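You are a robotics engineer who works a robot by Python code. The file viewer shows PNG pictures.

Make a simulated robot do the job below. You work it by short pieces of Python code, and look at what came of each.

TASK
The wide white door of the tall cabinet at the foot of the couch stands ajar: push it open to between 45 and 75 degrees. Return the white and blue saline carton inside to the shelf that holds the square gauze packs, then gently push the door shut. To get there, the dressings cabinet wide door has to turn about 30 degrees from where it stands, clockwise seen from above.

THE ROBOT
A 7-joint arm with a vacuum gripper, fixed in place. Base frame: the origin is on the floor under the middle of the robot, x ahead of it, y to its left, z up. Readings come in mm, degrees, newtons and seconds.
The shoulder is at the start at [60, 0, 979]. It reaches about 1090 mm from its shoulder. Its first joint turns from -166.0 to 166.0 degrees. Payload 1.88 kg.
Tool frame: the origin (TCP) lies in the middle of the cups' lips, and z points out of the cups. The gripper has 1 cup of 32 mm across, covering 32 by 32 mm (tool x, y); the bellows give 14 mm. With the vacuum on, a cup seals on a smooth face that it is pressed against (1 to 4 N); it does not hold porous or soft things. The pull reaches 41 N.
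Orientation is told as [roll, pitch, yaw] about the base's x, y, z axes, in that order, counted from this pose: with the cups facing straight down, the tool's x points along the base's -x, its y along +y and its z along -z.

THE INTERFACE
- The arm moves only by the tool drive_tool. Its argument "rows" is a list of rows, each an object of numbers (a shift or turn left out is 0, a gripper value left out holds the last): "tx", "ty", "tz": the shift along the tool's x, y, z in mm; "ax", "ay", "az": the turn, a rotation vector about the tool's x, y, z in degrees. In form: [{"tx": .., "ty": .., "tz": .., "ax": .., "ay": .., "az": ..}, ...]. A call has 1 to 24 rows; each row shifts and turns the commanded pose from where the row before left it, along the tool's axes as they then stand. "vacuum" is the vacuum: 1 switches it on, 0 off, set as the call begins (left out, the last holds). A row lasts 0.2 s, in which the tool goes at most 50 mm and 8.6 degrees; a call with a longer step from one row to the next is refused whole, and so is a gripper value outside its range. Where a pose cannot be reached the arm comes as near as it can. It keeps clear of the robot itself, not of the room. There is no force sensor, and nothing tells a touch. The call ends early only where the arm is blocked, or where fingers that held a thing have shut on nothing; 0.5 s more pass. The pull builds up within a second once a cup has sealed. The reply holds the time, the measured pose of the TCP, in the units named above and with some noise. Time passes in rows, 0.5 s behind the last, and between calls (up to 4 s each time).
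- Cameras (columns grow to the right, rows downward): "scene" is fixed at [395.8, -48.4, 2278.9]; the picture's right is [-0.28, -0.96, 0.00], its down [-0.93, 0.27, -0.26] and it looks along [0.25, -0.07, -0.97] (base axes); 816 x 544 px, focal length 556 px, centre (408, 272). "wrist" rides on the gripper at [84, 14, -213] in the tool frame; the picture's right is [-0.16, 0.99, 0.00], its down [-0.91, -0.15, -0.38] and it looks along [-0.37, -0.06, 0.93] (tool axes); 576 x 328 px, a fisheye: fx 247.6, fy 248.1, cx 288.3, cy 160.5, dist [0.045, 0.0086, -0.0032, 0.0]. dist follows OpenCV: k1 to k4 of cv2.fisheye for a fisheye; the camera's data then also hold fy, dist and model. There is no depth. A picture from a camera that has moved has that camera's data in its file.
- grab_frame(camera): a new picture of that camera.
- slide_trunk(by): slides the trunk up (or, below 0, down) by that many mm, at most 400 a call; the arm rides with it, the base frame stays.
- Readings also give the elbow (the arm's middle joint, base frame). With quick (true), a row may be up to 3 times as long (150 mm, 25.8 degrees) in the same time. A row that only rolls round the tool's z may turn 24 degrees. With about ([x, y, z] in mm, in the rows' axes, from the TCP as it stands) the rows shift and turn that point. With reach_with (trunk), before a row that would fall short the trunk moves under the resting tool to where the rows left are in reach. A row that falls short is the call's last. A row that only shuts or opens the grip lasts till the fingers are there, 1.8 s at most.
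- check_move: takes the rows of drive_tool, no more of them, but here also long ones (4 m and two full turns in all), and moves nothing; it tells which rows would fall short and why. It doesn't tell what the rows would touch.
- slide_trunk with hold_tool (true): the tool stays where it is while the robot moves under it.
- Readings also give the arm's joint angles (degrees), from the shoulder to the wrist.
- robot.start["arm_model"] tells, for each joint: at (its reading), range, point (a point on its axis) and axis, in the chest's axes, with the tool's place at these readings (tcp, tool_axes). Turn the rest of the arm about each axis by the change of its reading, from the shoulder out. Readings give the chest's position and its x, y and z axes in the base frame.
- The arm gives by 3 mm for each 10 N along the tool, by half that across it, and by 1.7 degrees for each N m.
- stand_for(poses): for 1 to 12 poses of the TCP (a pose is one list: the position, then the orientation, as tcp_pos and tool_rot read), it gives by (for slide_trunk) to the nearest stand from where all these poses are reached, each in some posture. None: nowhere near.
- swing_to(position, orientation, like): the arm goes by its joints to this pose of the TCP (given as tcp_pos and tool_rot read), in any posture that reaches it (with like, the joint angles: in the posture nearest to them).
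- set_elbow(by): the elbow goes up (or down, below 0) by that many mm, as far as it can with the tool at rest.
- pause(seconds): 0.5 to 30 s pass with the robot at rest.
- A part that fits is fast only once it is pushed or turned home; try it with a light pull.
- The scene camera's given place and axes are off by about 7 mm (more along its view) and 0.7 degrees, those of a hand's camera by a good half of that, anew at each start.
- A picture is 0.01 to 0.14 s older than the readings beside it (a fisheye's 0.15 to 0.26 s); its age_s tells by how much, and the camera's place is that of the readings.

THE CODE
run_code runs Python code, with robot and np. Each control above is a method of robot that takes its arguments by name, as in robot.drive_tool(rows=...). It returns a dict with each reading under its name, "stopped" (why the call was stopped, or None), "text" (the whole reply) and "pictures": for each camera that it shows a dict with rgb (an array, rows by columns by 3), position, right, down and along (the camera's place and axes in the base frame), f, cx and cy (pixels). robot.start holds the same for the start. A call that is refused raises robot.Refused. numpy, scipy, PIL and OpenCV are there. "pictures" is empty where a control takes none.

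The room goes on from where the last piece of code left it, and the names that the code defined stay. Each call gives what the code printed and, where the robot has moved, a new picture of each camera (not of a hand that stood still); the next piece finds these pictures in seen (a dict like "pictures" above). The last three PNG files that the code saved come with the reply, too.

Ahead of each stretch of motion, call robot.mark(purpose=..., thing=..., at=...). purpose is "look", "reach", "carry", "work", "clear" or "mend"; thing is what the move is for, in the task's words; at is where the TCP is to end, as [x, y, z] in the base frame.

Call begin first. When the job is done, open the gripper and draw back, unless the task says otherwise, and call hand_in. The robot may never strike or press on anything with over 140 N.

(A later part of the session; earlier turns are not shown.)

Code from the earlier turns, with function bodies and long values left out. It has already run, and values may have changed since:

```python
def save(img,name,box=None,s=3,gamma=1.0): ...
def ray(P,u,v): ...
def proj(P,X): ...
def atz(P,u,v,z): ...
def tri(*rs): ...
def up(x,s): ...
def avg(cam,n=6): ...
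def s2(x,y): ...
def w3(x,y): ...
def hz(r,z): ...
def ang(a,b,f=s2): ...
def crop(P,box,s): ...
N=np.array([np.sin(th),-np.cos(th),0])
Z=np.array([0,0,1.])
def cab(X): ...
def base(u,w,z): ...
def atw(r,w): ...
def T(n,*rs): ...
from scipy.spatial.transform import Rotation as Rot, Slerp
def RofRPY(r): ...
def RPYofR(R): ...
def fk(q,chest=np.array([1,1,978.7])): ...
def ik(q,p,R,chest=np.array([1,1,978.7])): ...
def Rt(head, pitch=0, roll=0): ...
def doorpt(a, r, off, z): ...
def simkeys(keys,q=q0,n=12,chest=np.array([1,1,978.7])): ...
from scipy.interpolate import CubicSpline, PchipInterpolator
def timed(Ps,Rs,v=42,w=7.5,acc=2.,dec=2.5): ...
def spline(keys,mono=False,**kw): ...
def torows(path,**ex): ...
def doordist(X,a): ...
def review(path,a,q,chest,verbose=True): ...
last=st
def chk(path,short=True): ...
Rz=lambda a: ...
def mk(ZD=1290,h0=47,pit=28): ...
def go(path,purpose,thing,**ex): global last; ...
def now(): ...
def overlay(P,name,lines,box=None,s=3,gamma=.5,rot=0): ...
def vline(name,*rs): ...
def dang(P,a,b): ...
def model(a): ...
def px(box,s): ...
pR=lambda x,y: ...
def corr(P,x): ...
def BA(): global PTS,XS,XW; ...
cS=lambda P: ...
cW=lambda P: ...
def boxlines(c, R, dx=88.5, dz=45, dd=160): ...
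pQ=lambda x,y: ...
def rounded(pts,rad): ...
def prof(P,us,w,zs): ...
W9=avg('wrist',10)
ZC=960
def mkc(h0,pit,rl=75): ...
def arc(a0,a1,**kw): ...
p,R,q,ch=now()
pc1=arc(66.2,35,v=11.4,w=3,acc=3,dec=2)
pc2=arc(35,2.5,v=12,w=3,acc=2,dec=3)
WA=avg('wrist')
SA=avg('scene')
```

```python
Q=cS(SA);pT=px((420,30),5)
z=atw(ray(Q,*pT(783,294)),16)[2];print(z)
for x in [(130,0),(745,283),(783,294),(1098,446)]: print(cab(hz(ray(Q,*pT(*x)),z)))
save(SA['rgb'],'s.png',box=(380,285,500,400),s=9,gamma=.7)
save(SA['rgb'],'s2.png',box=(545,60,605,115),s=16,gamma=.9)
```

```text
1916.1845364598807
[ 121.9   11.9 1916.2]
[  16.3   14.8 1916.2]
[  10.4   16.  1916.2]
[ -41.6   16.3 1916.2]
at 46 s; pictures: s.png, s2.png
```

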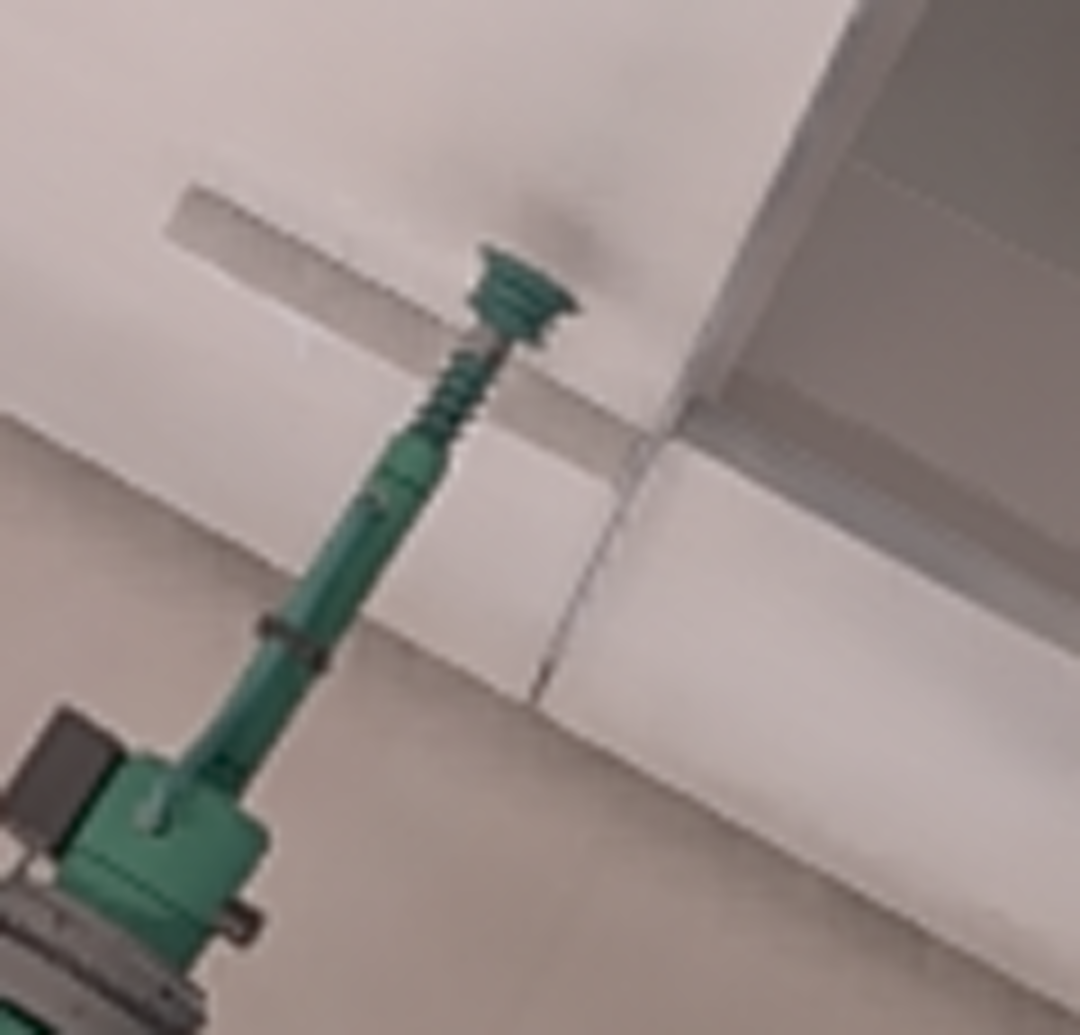

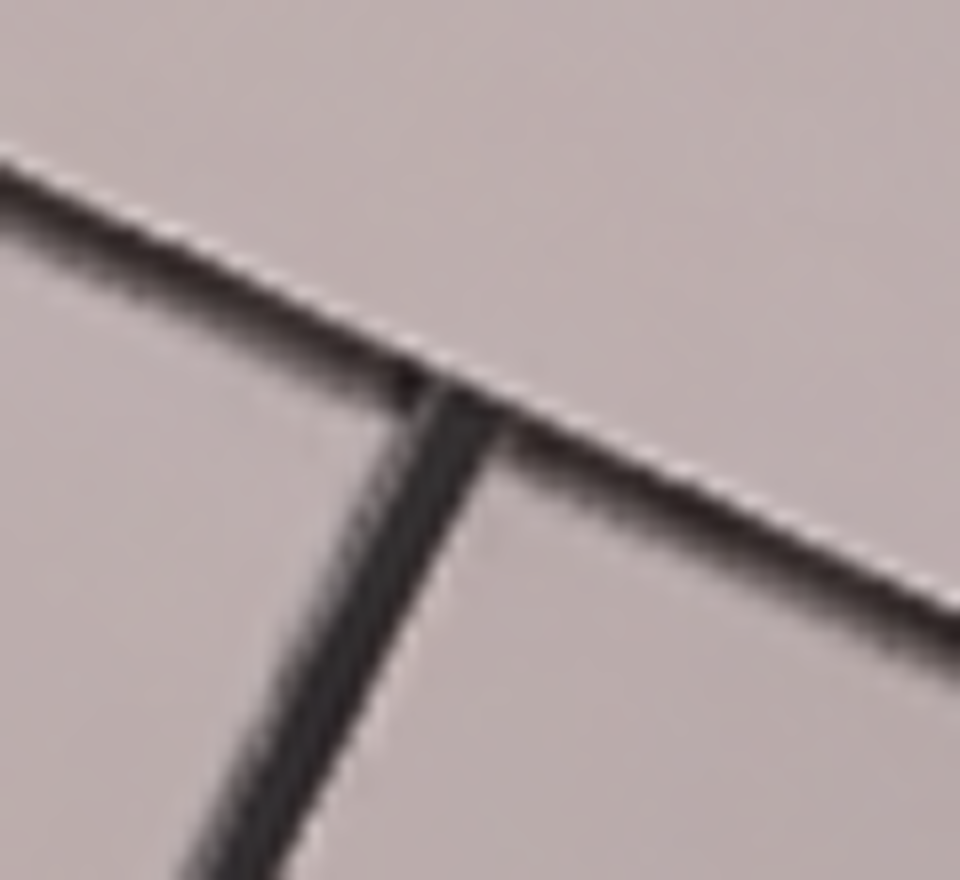

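```python
p,R,q,ch=now()
pe=spline([(p,R),(p-N*150+Z*15,R)],v=40,acc=2,dec=2.5);t=chk(pe);print(t)
if t.startswith('every'): go(pe,'clear','wide white door')
SB=avg('scene');save(SB['rgb'],'s2.png',box=(545,60,605,115),s=10,gamma=.9)
```

```text
every row is in reach
t: 47.7
tcp_pos: [514.4, -84.9, 973.7]
tool_rot: [-88.8, 15.1, 42.5]
joint angles: [-29.7, -10.7, 43.9, 124.3, -132.5, 101.5, 21.4]
elbow: [149.1, 52.8, 1314.7]
joints allow a turn about the tool's z of: [160.0, -200.0]
trunk travel left (down, up): [-422.0, 168.0]
chest position: [0.5, 0.7, 979.1]
chest axes: [[1.0, 0.0, 0.0], [0.0, 1.0, -0.0006], [0.0, 0.0006, 1.0]]
aim [518.4 -84.1 971.5] [-88.9  15.1  42.2] cab [  57.9 -153.2  973.7]
at 48 s; pictures: scene, wrist, s2.png
```

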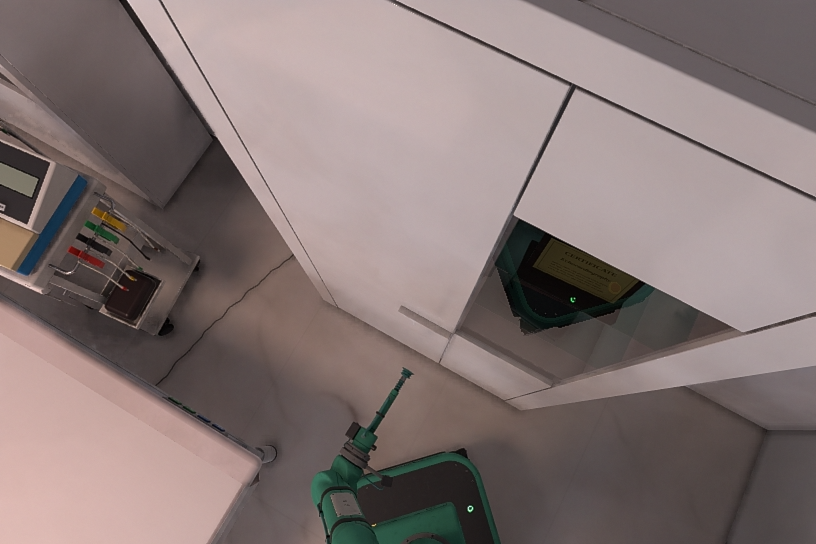

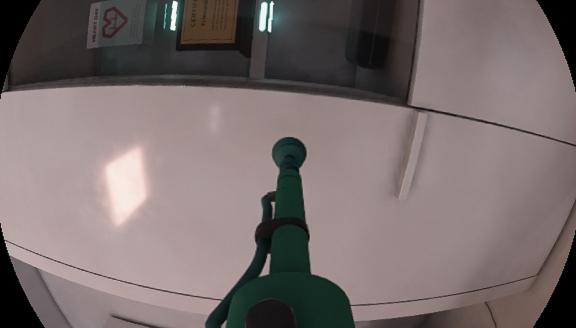

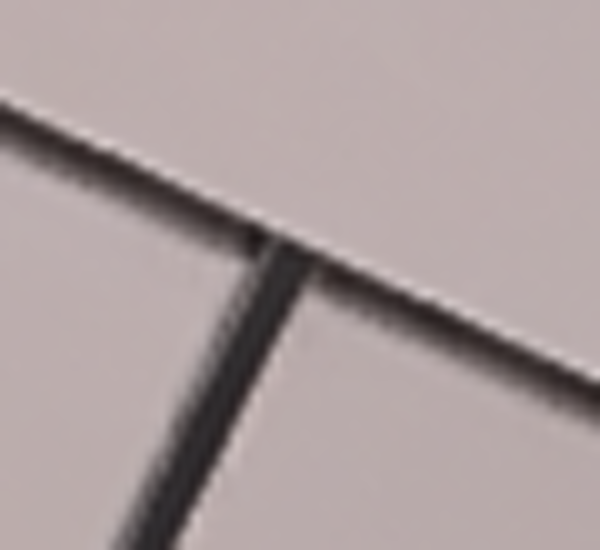

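Request:
hand_in()

```text
Handed in.
```

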